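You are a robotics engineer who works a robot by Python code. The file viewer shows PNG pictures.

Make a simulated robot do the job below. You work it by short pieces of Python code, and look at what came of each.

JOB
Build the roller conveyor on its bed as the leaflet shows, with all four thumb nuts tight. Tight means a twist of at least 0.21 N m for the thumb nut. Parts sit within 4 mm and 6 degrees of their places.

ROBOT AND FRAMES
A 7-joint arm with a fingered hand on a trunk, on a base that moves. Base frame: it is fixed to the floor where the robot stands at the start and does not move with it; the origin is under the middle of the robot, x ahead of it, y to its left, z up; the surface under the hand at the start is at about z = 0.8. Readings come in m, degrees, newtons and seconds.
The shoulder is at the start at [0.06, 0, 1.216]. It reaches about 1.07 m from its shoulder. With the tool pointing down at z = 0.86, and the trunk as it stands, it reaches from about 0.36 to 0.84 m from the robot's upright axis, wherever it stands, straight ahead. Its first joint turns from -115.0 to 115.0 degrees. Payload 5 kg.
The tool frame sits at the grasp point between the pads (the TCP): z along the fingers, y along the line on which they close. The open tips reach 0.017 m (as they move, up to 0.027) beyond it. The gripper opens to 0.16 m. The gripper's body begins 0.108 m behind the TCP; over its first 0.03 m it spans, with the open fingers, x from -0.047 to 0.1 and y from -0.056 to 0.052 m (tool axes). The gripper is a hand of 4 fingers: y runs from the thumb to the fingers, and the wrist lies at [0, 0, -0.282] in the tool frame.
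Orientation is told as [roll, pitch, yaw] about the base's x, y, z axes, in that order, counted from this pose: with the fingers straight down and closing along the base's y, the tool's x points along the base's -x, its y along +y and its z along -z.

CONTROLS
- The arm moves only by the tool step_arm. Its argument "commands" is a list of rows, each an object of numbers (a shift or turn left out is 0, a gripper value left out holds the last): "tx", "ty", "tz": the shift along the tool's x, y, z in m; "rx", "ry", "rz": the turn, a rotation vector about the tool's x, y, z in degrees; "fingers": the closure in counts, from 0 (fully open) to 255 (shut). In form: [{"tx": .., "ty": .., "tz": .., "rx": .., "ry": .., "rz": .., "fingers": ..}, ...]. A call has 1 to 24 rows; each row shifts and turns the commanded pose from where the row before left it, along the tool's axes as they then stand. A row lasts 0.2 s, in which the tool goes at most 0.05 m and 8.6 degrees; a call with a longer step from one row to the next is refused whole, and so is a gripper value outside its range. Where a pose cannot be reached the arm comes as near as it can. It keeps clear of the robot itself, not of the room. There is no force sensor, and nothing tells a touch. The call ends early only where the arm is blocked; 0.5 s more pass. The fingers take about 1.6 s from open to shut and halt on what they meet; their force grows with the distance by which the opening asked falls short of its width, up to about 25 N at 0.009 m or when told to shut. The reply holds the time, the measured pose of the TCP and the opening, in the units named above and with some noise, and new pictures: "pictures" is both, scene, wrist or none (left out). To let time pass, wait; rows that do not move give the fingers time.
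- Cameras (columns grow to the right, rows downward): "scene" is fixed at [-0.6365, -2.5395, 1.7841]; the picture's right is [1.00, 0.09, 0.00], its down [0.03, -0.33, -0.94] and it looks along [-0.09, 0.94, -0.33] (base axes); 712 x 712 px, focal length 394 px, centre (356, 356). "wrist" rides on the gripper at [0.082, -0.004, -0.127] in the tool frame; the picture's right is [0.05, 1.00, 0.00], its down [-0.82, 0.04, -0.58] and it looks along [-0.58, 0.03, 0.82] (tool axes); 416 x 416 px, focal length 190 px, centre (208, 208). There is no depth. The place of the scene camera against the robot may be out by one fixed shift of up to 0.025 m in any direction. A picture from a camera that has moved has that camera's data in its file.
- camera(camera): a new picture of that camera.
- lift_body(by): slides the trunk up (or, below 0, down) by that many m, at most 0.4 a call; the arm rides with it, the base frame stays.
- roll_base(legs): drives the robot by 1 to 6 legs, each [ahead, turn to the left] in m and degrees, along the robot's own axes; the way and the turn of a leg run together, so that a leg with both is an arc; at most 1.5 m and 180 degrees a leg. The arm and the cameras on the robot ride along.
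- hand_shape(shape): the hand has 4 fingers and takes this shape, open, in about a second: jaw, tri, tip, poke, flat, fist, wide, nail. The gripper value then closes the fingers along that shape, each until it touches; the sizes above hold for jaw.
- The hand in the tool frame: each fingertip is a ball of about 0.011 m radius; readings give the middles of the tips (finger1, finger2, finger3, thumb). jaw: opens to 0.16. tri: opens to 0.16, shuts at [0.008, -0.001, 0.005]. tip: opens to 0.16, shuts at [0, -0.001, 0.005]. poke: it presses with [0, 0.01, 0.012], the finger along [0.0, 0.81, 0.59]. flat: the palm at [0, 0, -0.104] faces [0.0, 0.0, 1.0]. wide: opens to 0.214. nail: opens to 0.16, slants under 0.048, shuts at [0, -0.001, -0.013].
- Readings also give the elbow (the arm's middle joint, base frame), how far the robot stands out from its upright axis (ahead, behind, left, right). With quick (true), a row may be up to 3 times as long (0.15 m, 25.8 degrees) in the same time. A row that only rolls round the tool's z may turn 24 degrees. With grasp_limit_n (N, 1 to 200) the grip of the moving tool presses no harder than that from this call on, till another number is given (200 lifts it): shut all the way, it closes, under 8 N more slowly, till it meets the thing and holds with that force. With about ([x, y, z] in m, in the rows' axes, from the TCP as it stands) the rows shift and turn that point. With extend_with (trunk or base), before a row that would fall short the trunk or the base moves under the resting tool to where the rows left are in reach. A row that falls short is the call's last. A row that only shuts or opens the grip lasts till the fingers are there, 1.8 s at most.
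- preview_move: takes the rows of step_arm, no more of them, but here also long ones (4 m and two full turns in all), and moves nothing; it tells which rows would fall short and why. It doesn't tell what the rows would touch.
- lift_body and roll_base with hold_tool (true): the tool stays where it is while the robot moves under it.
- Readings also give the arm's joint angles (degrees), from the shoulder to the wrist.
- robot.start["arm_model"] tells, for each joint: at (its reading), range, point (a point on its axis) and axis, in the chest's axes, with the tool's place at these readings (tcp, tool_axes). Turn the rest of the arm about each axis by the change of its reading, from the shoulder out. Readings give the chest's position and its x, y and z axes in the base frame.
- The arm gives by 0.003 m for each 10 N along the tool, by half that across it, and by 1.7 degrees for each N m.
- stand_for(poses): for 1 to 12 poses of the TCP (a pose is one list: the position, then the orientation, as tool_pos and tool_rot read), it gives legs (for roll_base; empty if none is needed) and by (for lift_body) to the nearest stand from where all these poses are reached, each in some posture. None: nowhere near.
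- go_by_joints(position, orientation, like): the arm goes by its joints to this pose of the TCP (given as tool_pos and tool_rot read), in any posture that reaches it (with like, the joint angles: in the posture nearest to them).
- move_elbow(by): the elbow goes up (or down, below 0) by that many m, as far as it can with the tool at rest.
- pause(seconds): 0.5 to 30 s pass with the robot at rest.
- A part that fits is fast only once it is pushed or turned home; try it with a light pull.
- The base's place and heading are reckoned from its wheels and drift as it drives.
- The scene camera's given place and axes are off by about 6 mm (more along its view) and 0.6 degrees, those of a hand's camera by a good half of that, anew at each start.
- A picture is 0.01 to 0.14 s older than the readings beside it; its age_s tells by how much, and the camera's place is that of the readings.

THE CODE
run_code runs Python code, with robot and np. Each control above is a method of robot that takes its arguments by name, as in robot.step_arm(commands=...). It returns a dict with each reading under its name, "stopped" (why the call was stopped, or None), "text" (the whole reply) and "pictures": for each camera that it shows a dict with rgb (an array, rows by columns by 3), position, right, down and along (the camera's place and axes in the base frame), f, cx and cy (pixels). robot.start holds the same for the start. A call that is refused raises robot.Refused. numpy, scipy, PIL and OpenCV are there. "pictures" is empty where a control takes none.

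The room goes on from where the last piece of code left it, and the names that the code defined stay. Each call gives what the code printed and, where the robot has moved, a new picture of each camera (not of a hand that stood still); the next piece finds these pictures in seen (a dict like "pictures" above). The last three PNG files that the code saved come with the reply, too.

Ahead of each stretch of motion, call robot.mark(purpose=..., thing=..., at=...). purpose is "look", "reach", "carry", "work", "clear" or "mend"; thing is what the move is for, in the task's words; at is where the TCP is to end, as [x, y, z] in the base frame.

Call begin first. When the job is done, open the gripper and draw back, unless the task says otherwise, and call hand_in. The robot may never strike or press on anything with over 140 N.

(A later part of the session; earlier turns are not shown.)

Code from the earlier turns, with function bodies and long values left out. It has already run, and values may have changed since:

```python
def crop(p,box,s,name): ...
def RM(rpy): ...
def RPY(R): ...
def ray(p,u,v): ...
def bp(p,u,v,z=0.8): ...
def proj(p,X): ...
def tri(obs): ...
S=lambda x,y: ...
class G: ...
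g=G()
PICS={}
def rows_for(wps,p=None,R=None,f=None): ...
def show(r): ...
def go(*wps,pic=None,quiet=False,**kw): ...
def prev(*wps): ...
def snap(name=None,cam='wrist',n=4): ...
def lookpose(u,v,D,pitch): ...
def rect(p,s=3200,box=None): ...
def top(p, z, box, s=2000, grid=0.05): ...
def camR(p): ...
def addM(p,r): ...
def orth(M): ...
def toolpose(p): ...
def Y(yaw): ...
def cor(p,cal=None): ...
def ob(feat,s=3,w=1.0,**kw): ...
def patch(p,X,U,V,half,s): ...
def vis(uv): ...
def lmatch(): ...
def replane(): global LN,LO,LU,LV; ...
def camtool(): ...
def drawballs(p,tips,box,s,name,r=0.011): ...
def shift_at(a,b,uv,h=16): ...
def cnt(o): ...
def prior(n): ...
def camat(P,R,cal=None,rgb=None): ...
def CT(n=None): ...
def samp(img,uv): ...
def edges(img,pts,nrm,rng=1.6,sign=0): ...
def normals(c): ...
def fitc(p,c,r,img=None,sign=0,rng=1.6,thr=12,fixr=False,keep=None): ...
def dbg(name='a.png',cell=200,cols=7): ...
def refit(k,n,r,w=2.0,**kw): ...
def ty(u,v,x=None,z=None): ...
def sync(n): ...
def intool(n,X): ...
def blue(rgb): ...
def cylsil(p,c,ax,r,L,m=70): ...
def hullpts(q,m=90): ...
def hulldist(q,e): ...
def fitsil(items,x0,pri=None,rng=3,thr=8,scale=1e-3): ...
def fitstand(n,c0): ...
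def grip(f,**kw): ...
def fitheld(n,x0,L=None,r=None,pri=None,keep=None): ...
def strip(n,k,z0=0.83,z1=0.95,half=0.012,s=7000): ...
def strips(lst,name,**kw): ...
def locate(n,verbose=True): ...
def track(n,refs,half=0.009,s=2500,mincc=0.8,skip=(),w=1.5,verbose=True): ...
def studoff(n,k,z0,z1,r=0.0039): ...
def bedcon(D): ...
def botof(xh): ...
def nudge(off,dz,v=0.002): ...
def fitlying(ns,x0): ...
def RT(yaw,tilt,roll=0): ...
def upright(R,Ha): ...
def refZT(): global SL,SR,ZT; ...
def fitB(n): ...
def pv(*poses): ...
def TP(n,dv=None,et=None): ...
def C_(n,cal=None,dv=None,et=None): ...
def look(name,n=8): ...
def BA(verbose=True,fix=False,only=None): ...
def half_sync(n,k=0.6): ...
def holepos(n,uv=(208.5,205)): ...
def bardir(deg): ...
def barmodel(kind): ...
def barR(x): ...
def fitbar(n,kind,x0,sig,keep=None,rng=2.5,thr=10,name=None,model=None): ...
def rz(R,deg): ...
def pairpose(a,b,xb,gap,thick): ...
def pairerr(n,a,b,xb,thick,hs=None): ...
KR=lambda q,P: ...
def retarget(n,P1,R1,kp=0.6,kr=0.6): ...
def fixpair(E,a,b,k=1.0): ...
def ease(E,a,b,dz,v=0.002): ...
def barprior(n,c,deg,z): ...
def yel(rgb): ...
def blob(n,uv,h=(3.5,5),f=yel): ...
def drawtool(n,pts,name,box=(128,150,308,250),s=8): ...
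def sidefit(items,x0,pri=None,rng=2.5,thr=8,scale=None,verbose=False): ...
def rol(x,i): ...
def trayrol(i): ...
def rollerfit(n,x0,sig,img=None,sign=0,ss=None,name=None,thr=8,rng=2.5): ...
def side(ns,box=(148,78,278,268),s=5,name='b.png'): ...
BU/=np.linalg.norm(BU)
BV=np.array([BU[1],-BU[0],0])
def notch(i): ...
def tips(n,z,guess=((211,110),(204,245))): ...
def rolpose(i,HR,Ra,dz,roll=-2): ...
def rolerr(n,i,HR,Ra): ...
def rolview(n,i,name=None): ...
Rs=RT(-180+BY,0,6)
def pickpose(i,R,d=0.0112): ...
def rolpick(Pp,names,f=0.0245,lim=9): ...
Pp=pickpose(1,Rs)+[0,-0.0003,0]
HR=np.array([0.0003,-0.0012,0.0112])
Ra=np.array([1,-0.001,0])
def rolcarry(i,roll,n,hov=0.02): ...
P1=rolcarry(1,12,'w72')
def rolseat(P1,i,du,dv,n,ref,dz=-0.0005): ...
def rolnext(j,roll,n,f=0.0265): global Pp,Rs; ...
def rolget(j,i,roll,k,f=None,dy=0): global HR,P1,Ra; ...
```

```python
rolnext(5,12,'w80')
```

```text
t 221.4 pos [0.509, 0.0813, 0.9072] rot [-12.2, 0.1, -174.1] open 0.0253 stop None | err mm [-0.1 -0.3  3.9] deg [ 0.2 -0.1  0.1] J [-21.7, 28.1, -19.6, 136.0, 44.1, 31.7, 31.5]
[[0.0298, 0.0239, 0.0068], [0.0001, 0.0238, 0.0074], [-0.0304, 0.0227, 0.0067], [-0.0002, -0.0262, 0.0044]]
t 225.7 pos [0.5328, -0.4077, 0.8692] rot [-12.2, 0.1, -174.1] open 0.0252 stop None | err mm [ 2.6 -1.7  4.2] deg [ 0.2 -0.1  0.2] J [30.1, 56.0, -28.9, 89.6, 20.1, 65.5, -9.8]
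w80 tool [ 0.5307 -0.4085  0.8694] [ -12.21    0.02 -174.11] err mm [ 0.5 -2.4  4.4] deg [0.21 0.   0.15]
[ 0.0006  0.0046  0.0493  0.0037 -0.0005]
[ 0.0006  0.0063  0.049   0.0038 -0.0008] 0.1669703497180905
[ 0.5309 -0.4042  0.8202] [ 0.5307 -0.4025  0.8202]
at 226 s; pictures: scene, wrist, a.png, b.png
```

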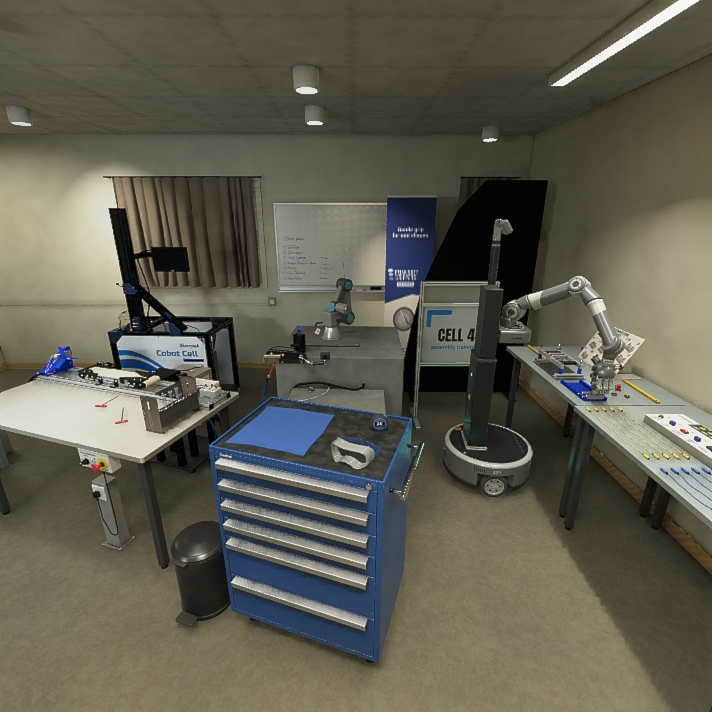

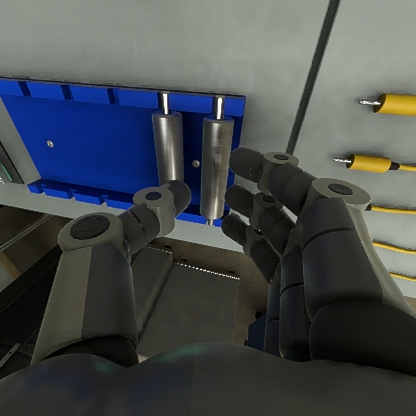

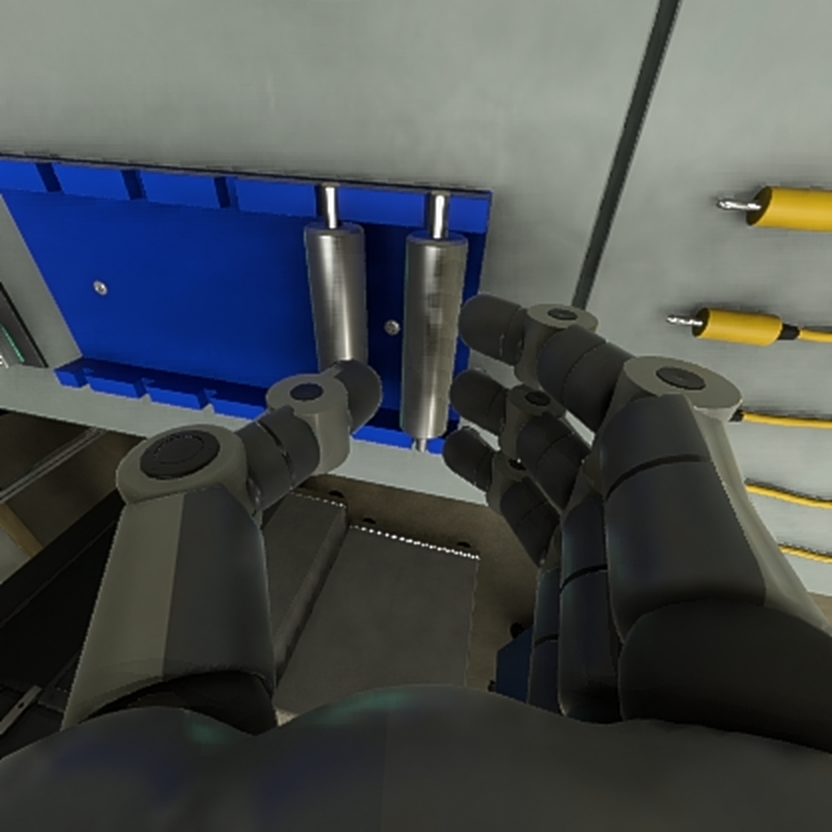

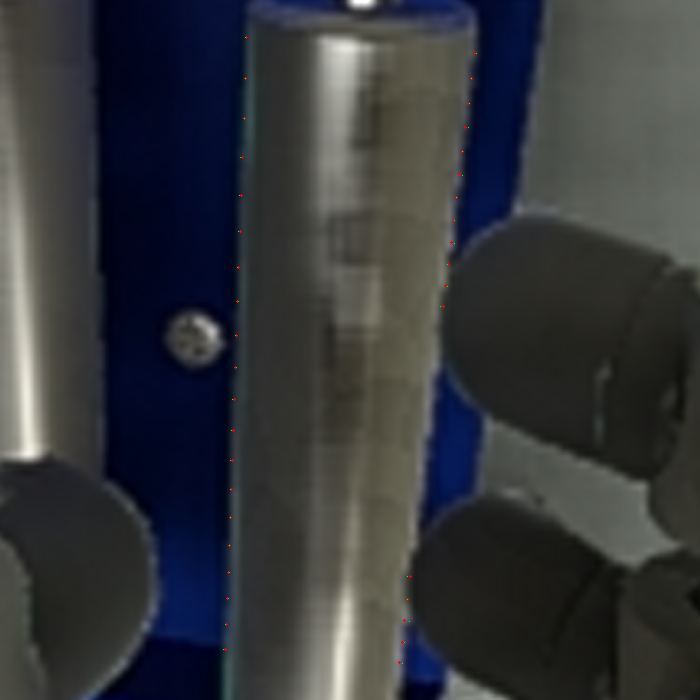

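```python
Pp=Pp+[0,0,-0.0012]
rolget(5,3,13,81,dy=-0.0004)
```

```text
t 228.3 pos [0.5319, -0.4062, 0.8303] rot [-12.2, 0.1, -174.1] open 0.0184 stop None | err mm [1.7 0.2 2.4] deg [ 0.2 -0.1  0.2] J [31.3, 59.9, -27.3, 88.4, 22.8, 62.2, -9.8]
[[0.0303, 0.0197, 0.0061], [-0.0006, 0.0198, 0.0077], [-0.0304, 0.0197, 0.0068], [-0.0002, -0.0245, 0.004]]
w82 tool [ 0.5308 -0.4073  0.8309] [ -12.2     0.03 -174.1 ] err mm [ 0.6 -0.9  3. ] deg [ 0.2  -0.01  0.15]
t 229.5 pos [0.5315, -0.4067, 0.8494] rot [-12.2, 0.0, -174.2] open 0.0184 stop None | err mm [ 1.3 -0.3  1.5] deg [0.2 0.  0.1] J [30.8, 58.0, -27.9, 88.9, 21.3, 63.7, -9.6]
w83 tool [ 0.5307 -0.4084  0.8493] [ -12.17   -0.04 -174.16] err mm [ 0.4 -1.9  1.4] deg [0.17 0.06 0.1 ]
[ 0.0004 -0.0025  0.0115  0.0039 -0.0003] [ 0.     -0.0017  0.0114  0.0113 -0.0008] 0.16158312367981179
t 233.5 pos [0.5128, 0.0389, 0.9266] rot [-13.0, -0.2, -173.8] open 0.0185 stop None | err mm [1.9 0.7 2. ] deg [-0.   0.2  0. ] J [-17.8, 25.8, -23.2, 135.3, 37.1, 37.2, 28.2]
w84 tool [0.5122 0.0378 0.9268] [ -13.04   -0.21 -173.77] err mm [ 1.3 -0.4  2.1] deg [0.02 0.21 0.04]
locate w84 dv [ 0.21 -0.13  1.13  0.01 -0.04 -0.12] {'scFR': [0.1, 0.1], 'scFL': [-0.1, -0.1]}
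 end 1 along -0.39 across 61.23 z 22.95
 end -1 along -0.23 across -60.77 z 23.53
at 233 s; pictures: scene, wrist, b.png, a.png
```

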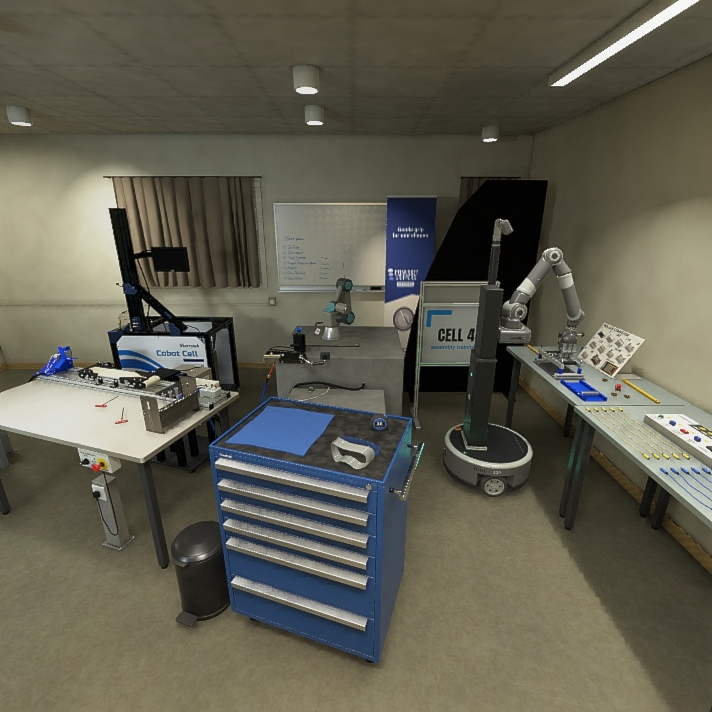

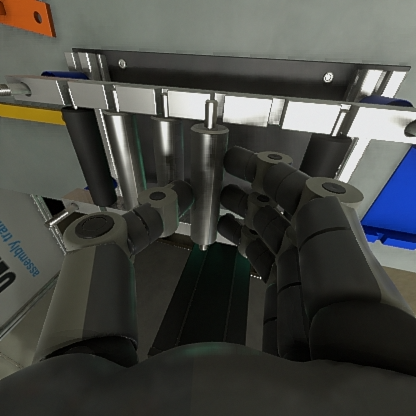

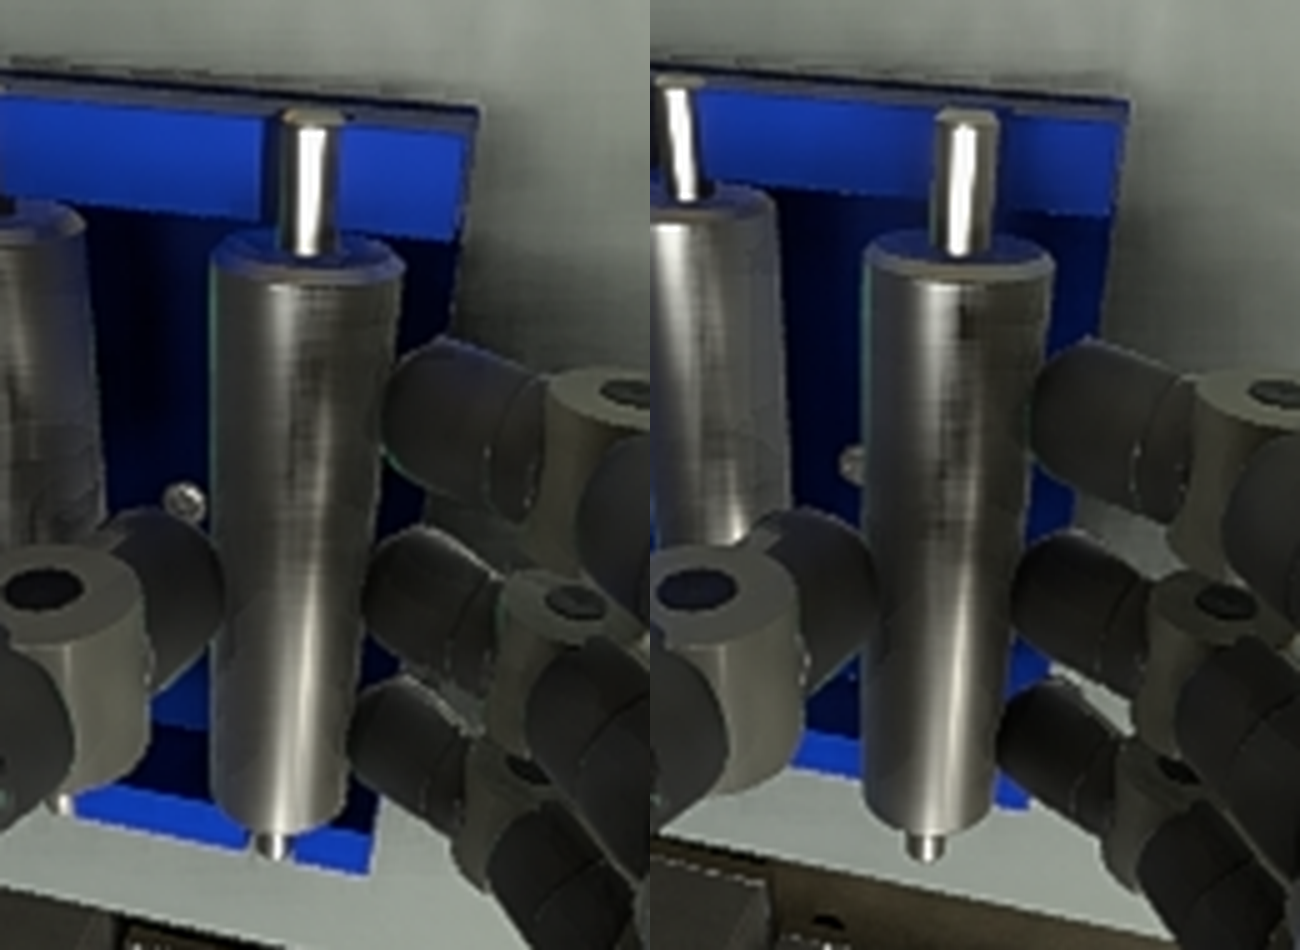

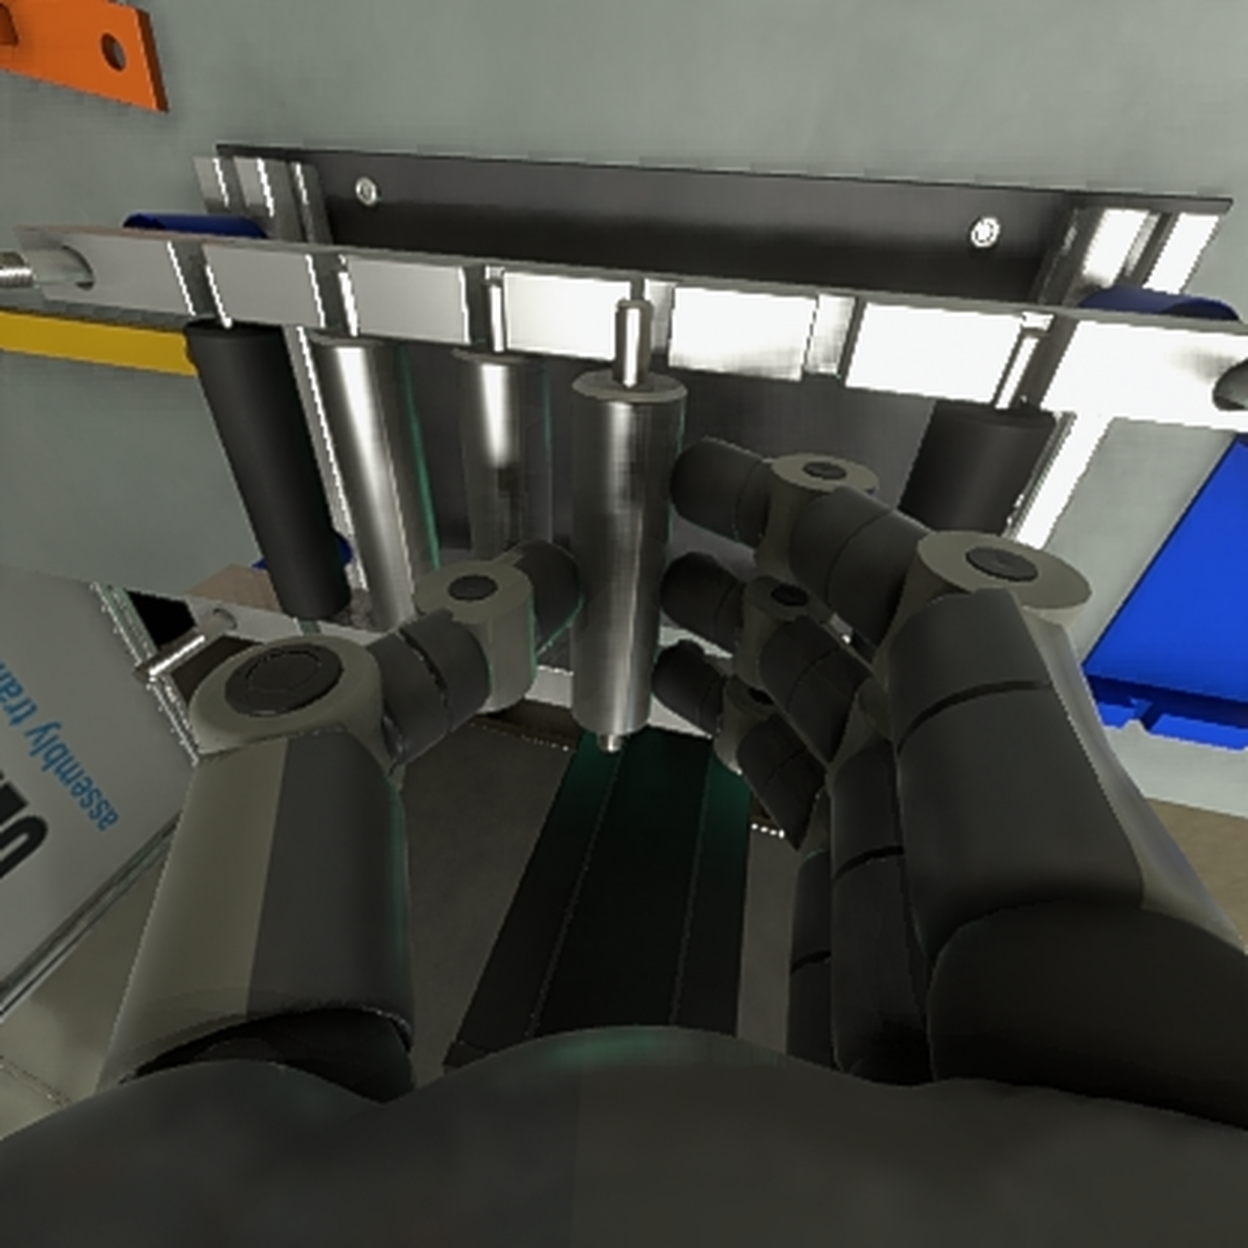

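```python
HR=np.array([0.0004,-0.0012,0.0115]); Ra=np.array([1,0.002,0])
rolerr('w84',3,HR,Ra)
P1,R1=rolpose(3,HR,Ra,0,13); P1=P1-0.0012*BV+0.0004*BU
def rolseat(P1,i,du,dv,n,ref,dz=-0.0005,R=None):
    o=BU*du+BV*dv
    go(dict(p=P1+o+[0,0,0.011],v=0.0045,R=g.R if R is None else R),dict(p=P1+o+[0,0,dz],v=0.003),dict(n=1))
    look(n); track(n,[ref]); rolerr(n,i,HR,Ra); crop(PICS[n],(100,60,320,280),4,'a.png')
rolseat(P1,3,0.0007,0.0,'w85','w84',-0.0015,R1)
```

```text
end 1 along -0.48 across 61.27 z 22.94
 end -1 along -1.03 across -60.72 z 23.36
t 235.1 pos [0.5144, 0.0395, 0.9061] rot [-13.0, -0.1, -173.8] open 0.0184 stop None | err mm [3.7 0.1 2.9] deg [-0.   0.1  0.3] J [-15.4, 28.9, -20.5, 135.1, 42.1, 34.6, 24.6]
w85 tool [0.5133 0.0383 0.9062] [ -13.07   -0.19 -173.77] err mm [ 2.6 -1.1  3. ] deg [0.05 0.2  0.37]
locate w85 dv [-0.96 -0.68  0.82 -0.01  0.01 -0.13] {'scFR': [0.1, 0.1], 'scFL': [-0.1, -0.0]}
 end 1 along -0.53 across 61.2 z 2.04
 end -1 along -1.05 across -60.8 z 2.52
at 235 s; pictures: scene, wrist, a.png
```

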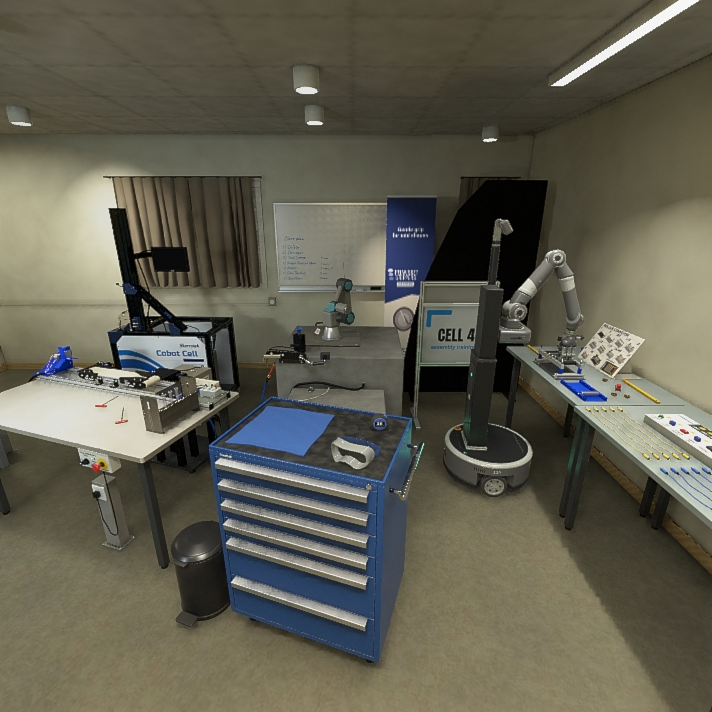

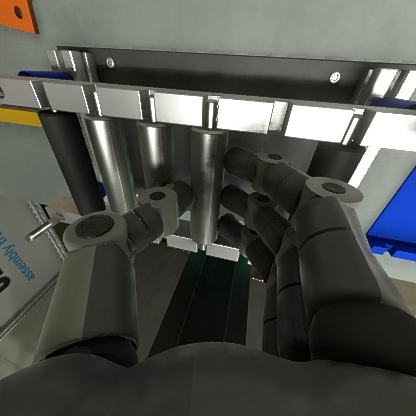

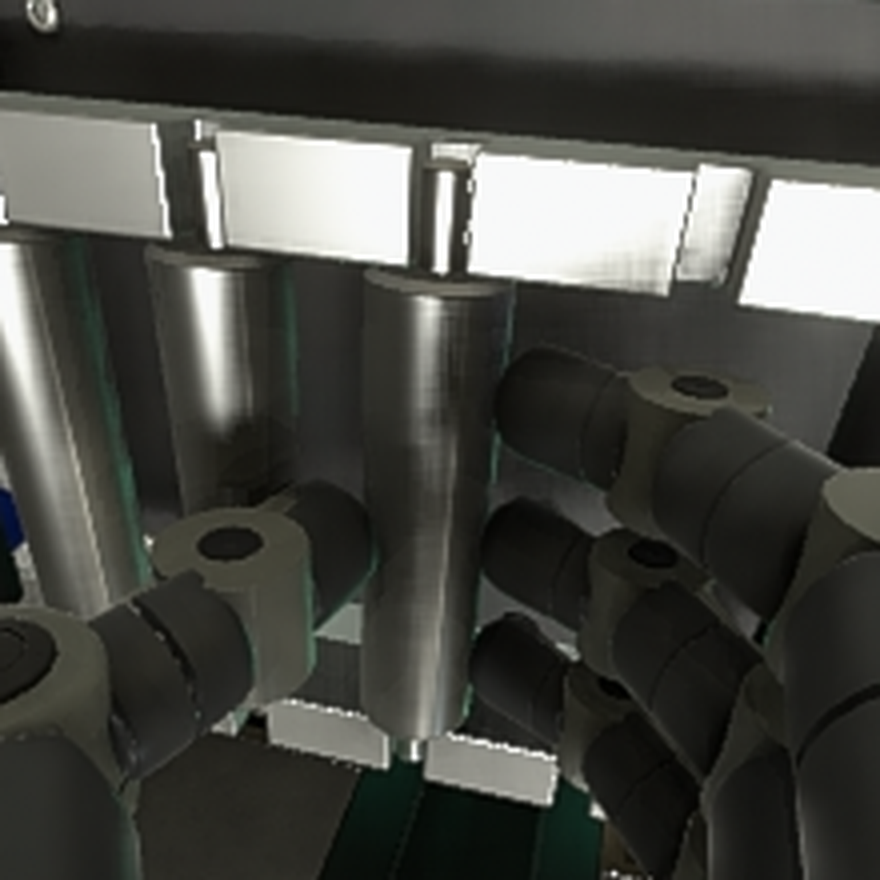

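```python
def pickpose(i,R,d=0.0132): return trayrol(i)-R@np.array([0.0008,-0.0012,d])
rolnext(4,-2,'w86')
```

```text
t 236.1 pos [0.5143, 0.0394, 0.9063] rot [-13.0, -0.1, -173.8] open 0.0247 stop None | err mm [3.6 0.  3.1] deg [-0.   0.1  0.3] J [-15.3, 28.9, -20.5, 135.1, 42.1, 34.6, 24.6]
[[0.0302, 0.0231, 0.0059], [-0.0002, 0.0235, 0.0074], [-0.0302, 0.0239, 0.0069], [0.0002, -0.0256, 0.0046]]
t 239.8 pos [0.5287, -0.3585, 0.8671] rot [1.8, 0.1, -174.2] open 0.0241 stop None | err mm [ 3.3 -1.2  2.1] deg [ 0.2 -0.1  0.1] J [19.3, 47.0, -29.0, 108.9, 28.8, 37.8, 1.1]
w86 tool [ 0.5285 -0.3592  0.8674] [   1.73    0.03 -174.23] err mm [ 3.  -1.9  2.4] deg [ 0.28 -0.01  0.03]
[-0.0021 -0.0043  0.0471  0.0017  0.0006]
[-0.0021 -0.0035  0.046   0.0012  0.0005] 0.12444285633603905
[ 0.5262 -0.3573  0.8214] [ 0.5261 -0.3565  0.8202]
at 240 s; pictures: scene, wrist, a.png, b.png
```

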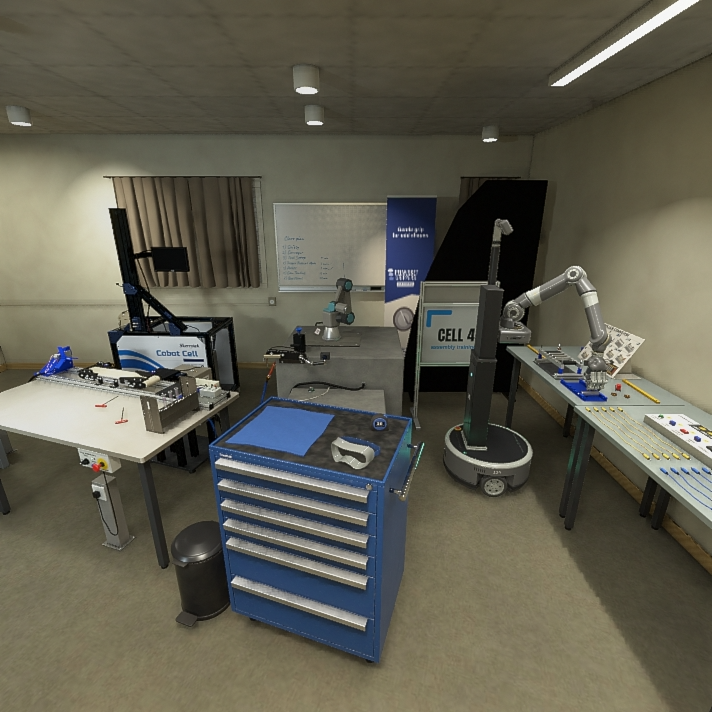

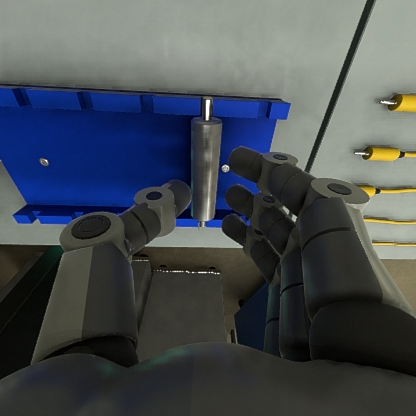

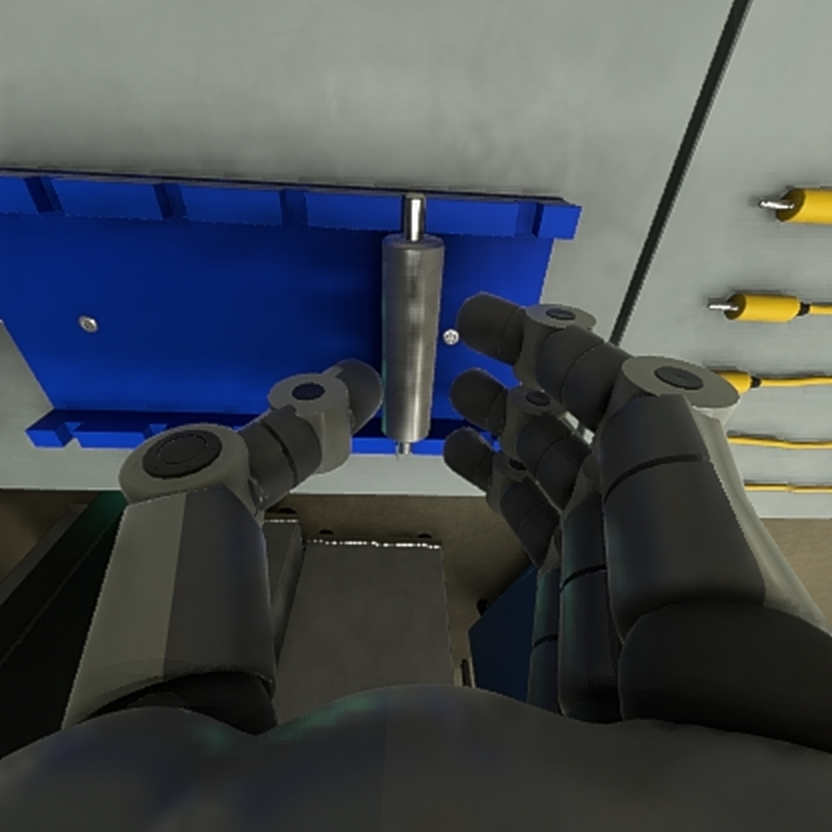

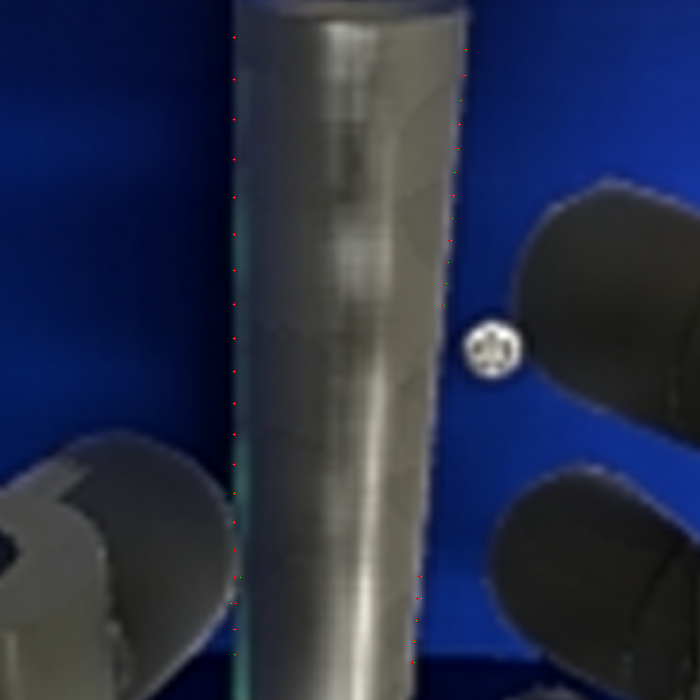

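```python
Pp=Pp+[-0.001,0,0]
rolget(4,4,-2,87,dy=0.0003)
```

```text
t 242.2 pos [0.5273, -0.3558, 0.8319] rot [1.7, 0.0, -174.3] open 0.0189 stop None | err mm [2.9 1.2 0.3] deg [ 0.3  0.  -0. ] J [21.5, 50.5, -26.1, 108.3, 32.2, 33.9, 0.1]
[[0.0302, 0.0196, 0.0063], [0.0001, 0.0202, 0.0059], [-0.0299, 0.0201, 0.0068], [-0.0003, -0.0222, 0.0042]]
w88 tool [ 0.5267 -0.3575  0.8325] [   1.75    0.02 -174.23] err mm [ 2.3 -0.4  0.8] deg [0.25 0.01 0.03]
t 243.5 pos [0.5276, -0.3583, 0.8532] rot [1.8, 0.0, -174.4] open 0.0042 stop None | err mm [ 3.2 -1.3  1.6] deg [ 0.2  0.  -0.1] J [20.4, 48.2, -27.7, 108.9, 30.2, 36.1, 0.7]
w89 tool [ 0.5263 -0.3595  0.8532] [   1.75    0.08 -174.31] err mm [ 1.9 -2.5  1.6] deg [ 0.26 -0.05 -0.05]
[-0.0004 -0.0014  0.0122  0.0017  0.0004] [ 0.     -0.0017  0.0124  0.021   0.0001] 0.2499407444017927
Traceback (most recent call last):
  File "code100", line 2, in <module>
    rolget(4,4,-2,87,dy=0.0003)
    ~~~~~~^^^^^^^^^^^^^^^^^^^^^
  File "code93", line 14, in rolget
    assert abs(x[1]+0.0012)<0.0012 and e<0.4 and 0.0175<g.last['opening']<0.024 and abs(x[3])<0.015
           ^^^^^^^^^^^^^^^^^^^^^^^^^^^^^^^^^^^^^^^^^^^^^^^^^^^^^^^^^^^^^^^^^^^^^^^^^^^^^^^^^^^^^^^^
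AssertionError
at 243 s; pictures: scene, wrist, b.png
```

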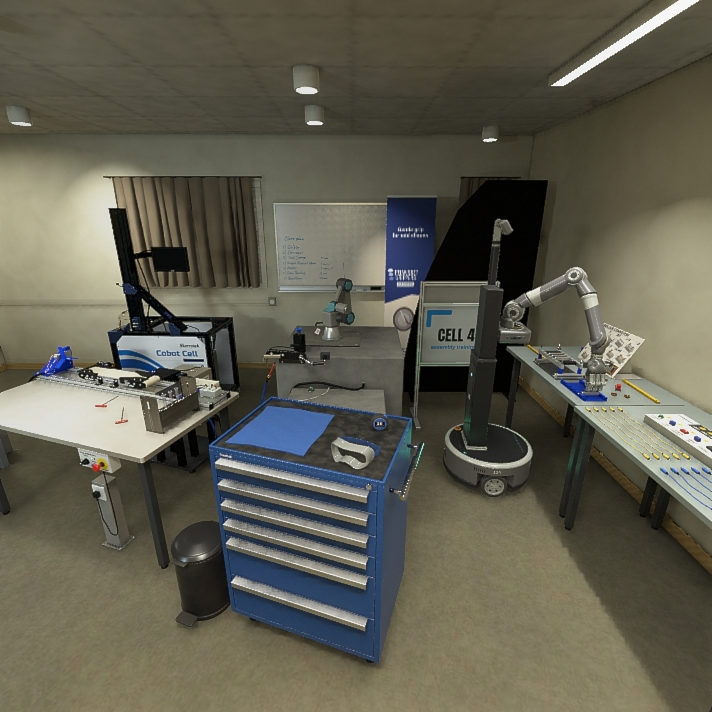

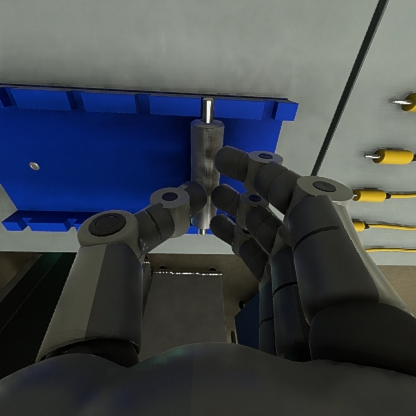

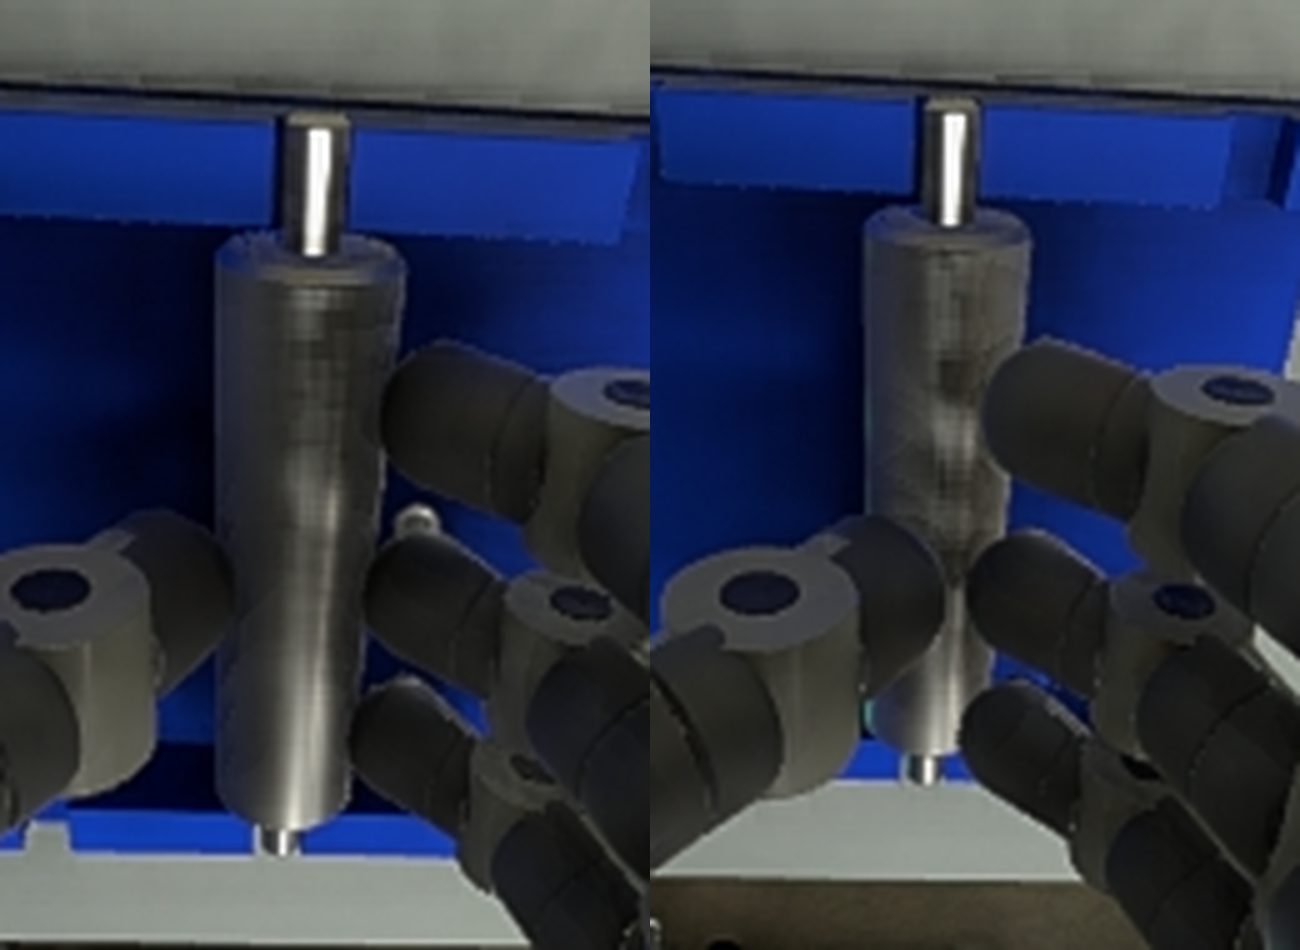

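```python
Pp=pickpose(4,Rs,0.0090)+[-0.001,0.0003,0]
robot.mark(purpose='mend',thing='steel roller',at=Pp.tolist())
grip(cnt(0.029))
go(dict(p=Pp+[0,0,0.008],v=0.008),dict(p=Pp+[0,0,-0.001],v=0.005),dict(n=1),quiet=True)
grip(255,grasp_limit_n=7); look('w90')
xb=rolview('w90',4); print(xb)
robot.mark(purpose='carry',thing='steel roller',at=rolpose(4,HR,Ra,0,-2)[0].tolist())
go(dict(p=g.p+[0,0,0.006],v=0.003),dict(p=g.p+[0,0,0.02],v=0.007),grasp_limit_n=10)
look('w91'); side(['w90','w91'])
x,e=rollerfit('w91',np.array([0,-0.0012,xb[2],0,0]),np.array([0.003,0.0007,0.02,0.003]),rng=3); print(xb,x,e)
```

```text
t 244.2 pos [0.5277, -0.3582, 0.853] rot [1.8, 0.2, -174.2] open 0.0271 stop None | err mm [ 3.3 -1.2  1.4] deg [ 0.2 -0.2  0.1] J [20.3, 48.2, -27.7, 108.9, 30.1, 36.1, 0.7]
[[0.0295, 0.0249, 0.005], [0.0, 0.025, 0.007], [-0.0304, 0.0256, 0.0062], [-0.0001, -0.0264, 0.0043]]
t 246.5 pos [0.5282, -0.3577, 0.8301] rot [1.7, 0.1, -174.2] open 0.0191 stop None | err mm [ 3.8 -0.5  1.9] deg [ 0.3 -0.1  0.1] J [21.8, 50.9, -25.8, 108.0, 32.3, 33.7, 0.2]
[[0.0299, 0.0214, 0.0059], [-0.0006, 0.0199, 0.0075], [-0.0302, 0.0201, 0.0066], [0.0, -0.0242, 0.0048]]
w90 tool [ 0.5274 -0.3589  0.8295] [   1.74    0.07 -174.24] err mm [ 2.9 -1.7  1.3] deg [ 0.27 -0.04  0.02]
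[-0.001  -0.0027  0.0092  0.0015  0.0012]
t 247.7 pos [0.528, -0.356, 0.8511] rot [1.8, 0.1, -174.2] open 0.0202 stop None | err mm [3.6 1.2 2.9] deg [ 0.2 -0.1  0.1] J [20.5, 48.4, -27.4, 109.1, 30.4, 35.5, 0.8]
w91 tool [ 0.5271 -0.3571  0.851 ] [   1.8     0.12 -174.18] err mm [2.7 0.1 2.8] deg [ 0.21 -0.1   0.08]
[-0.001  -0.0027  0.0092  0.0015  0.0012] [ 0.     -0.001   0.0096  0.0006 -0.0001] 0.1968119598114738
at 248 s; pictures: scene, wrist, b.png
```

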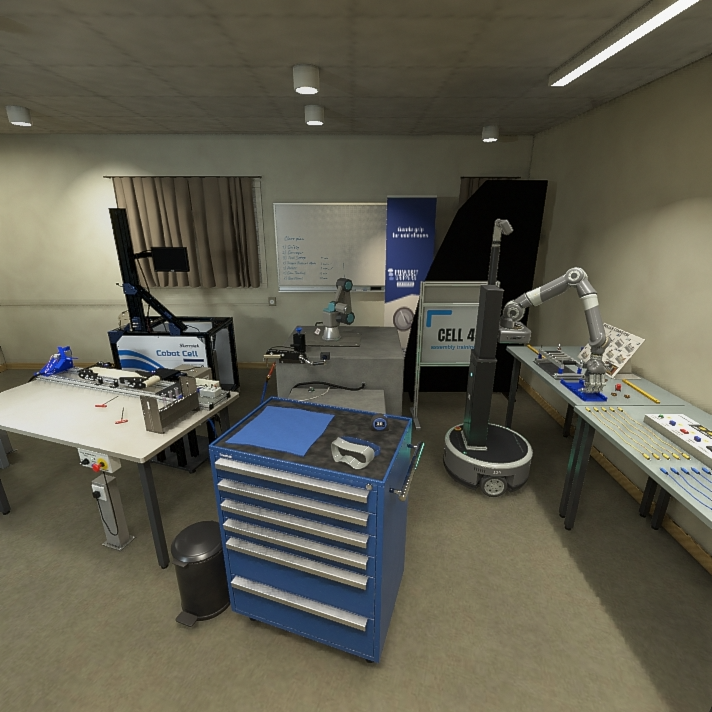

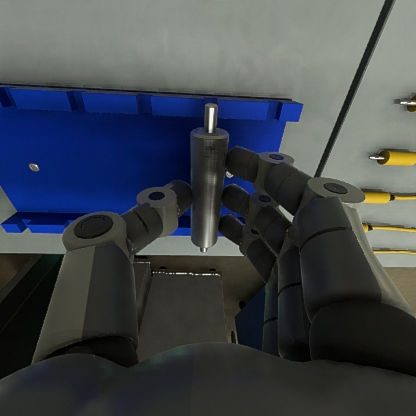

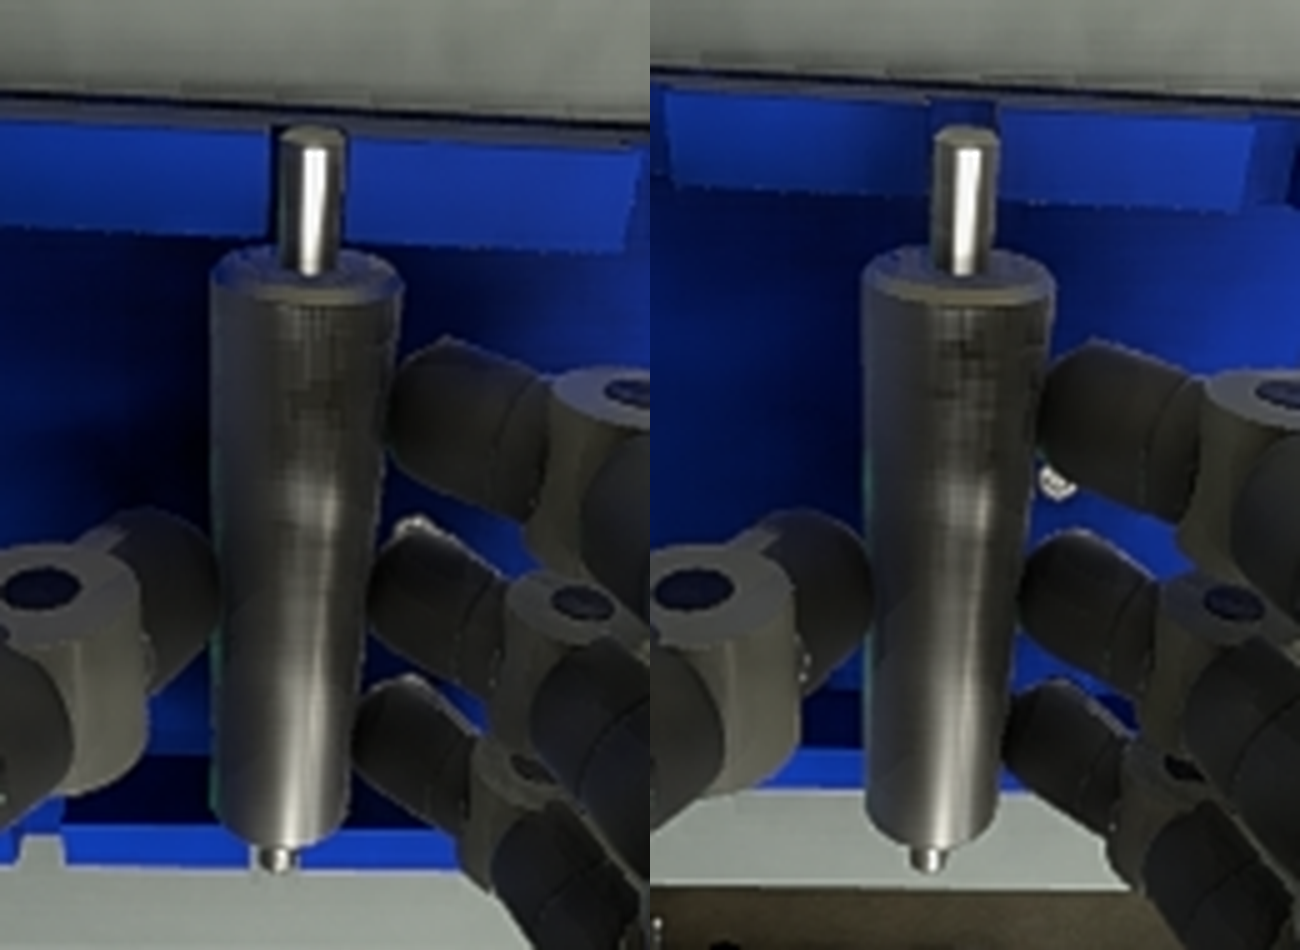

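```python
HR=np.array([-0.0016,-0.0011,0.0092]); Ra=np.array([1,0.001,0])
P1=rolcarry(4,-2,'w92')
```

```text
t 251.3 pos [0.5175, -0.0013, 0.9243] rot [1.8, 0.2, -174.3] open 0.0202 stop None | err mm [ 0.9 -1.3  1.3] deg [ 0.2 -0.2 -0.1] J [-34.1, 27.4, -35.4, 136.2, 27.3, 28.5, 46.9]
w92 tool [ 0.5159 -0.0025  0.9247] [   1.83    0.11 -174.26] err mm [-0.8 -2.6  1.7] deg [ 0.18 -0.09 -0.06]
locate w92 dv [ 0.64 -0.03  0.28  0.11 -0.06 -0.04] {'scFR': [0.1, 0.2], 'scFL': [-0.1, -0.1], 'trs': [-0.0, -0.2]}
 end 1 along -2.23 across 59.43 z 22.16
 end -1 along -2.03 across -62.56 z 21.78
at 251 s; pictures: scene, wrist, a.png
```

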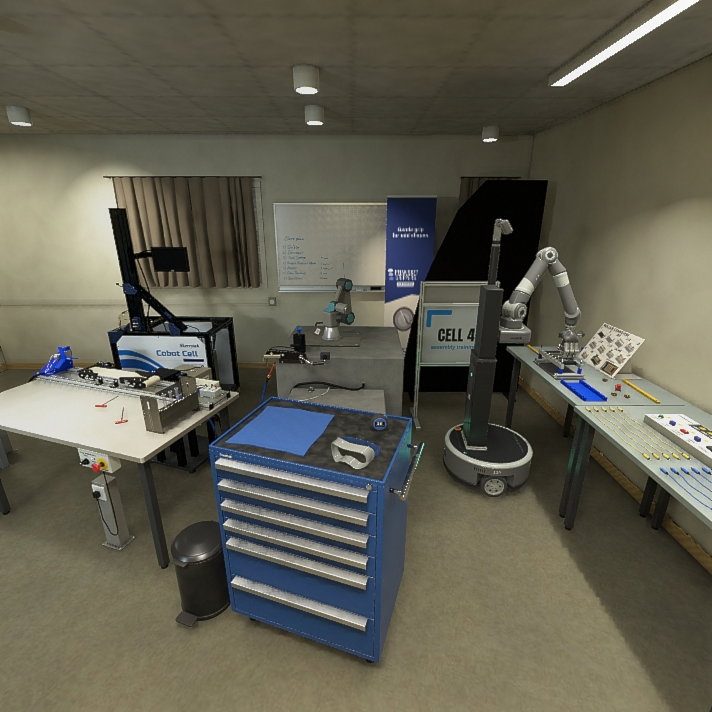

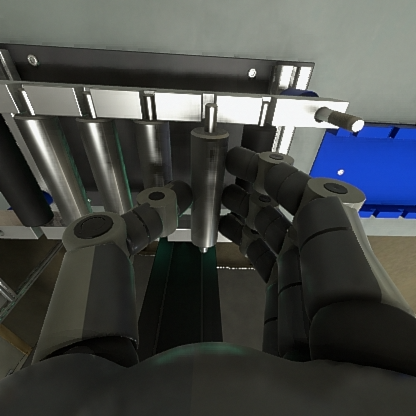

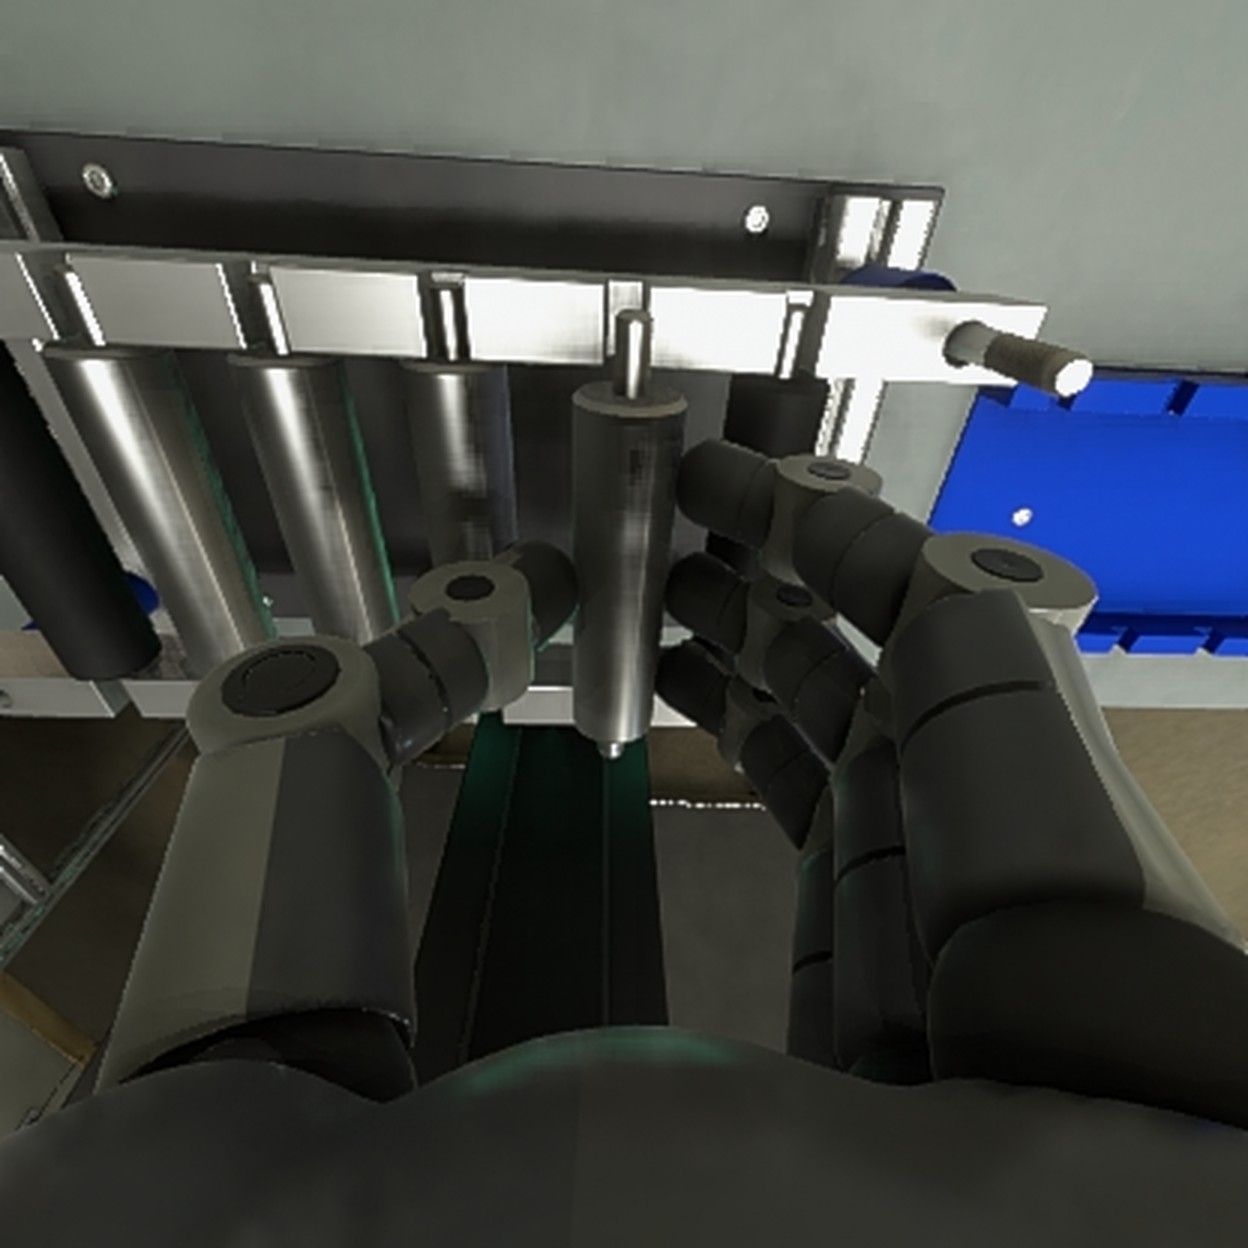

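```python
rolseat(P1,4,0.0017,0.001,'w93','w92',0.003)
```

```text
t 253.2 pos [0.5205, 0.0022, 0.9112] rot [1.8, 0.0, -174.2] open 0.0174 stop None | err mm [3.  0.4 5.2] deg [0.2 0.  0. ] J [-31.7, 29.5, -32.4, 135.7, 30.5, 26.4, 45.4]
w93 tool [0.5193 0.0001 0.9101] [   1.83    0.02 -174.2 ] err mm [ 1.8 -1.8  4.1] deg [0.17 0.   0.  ]
locate w93 dv [-0.66 -0.21  0.24  0.15 -0.01 -0.08] {'scFR': [0.3, 0.2], 'scFL': [-0.1, -0.0], 'trs': [-0.1, -0.1]}
 end 1 along -0.0 across 61.79 z 7.34
 end -1 along 0.17 across -60.21 z 7.25
at 253 s; pictures: scene, wrist, a.png
```

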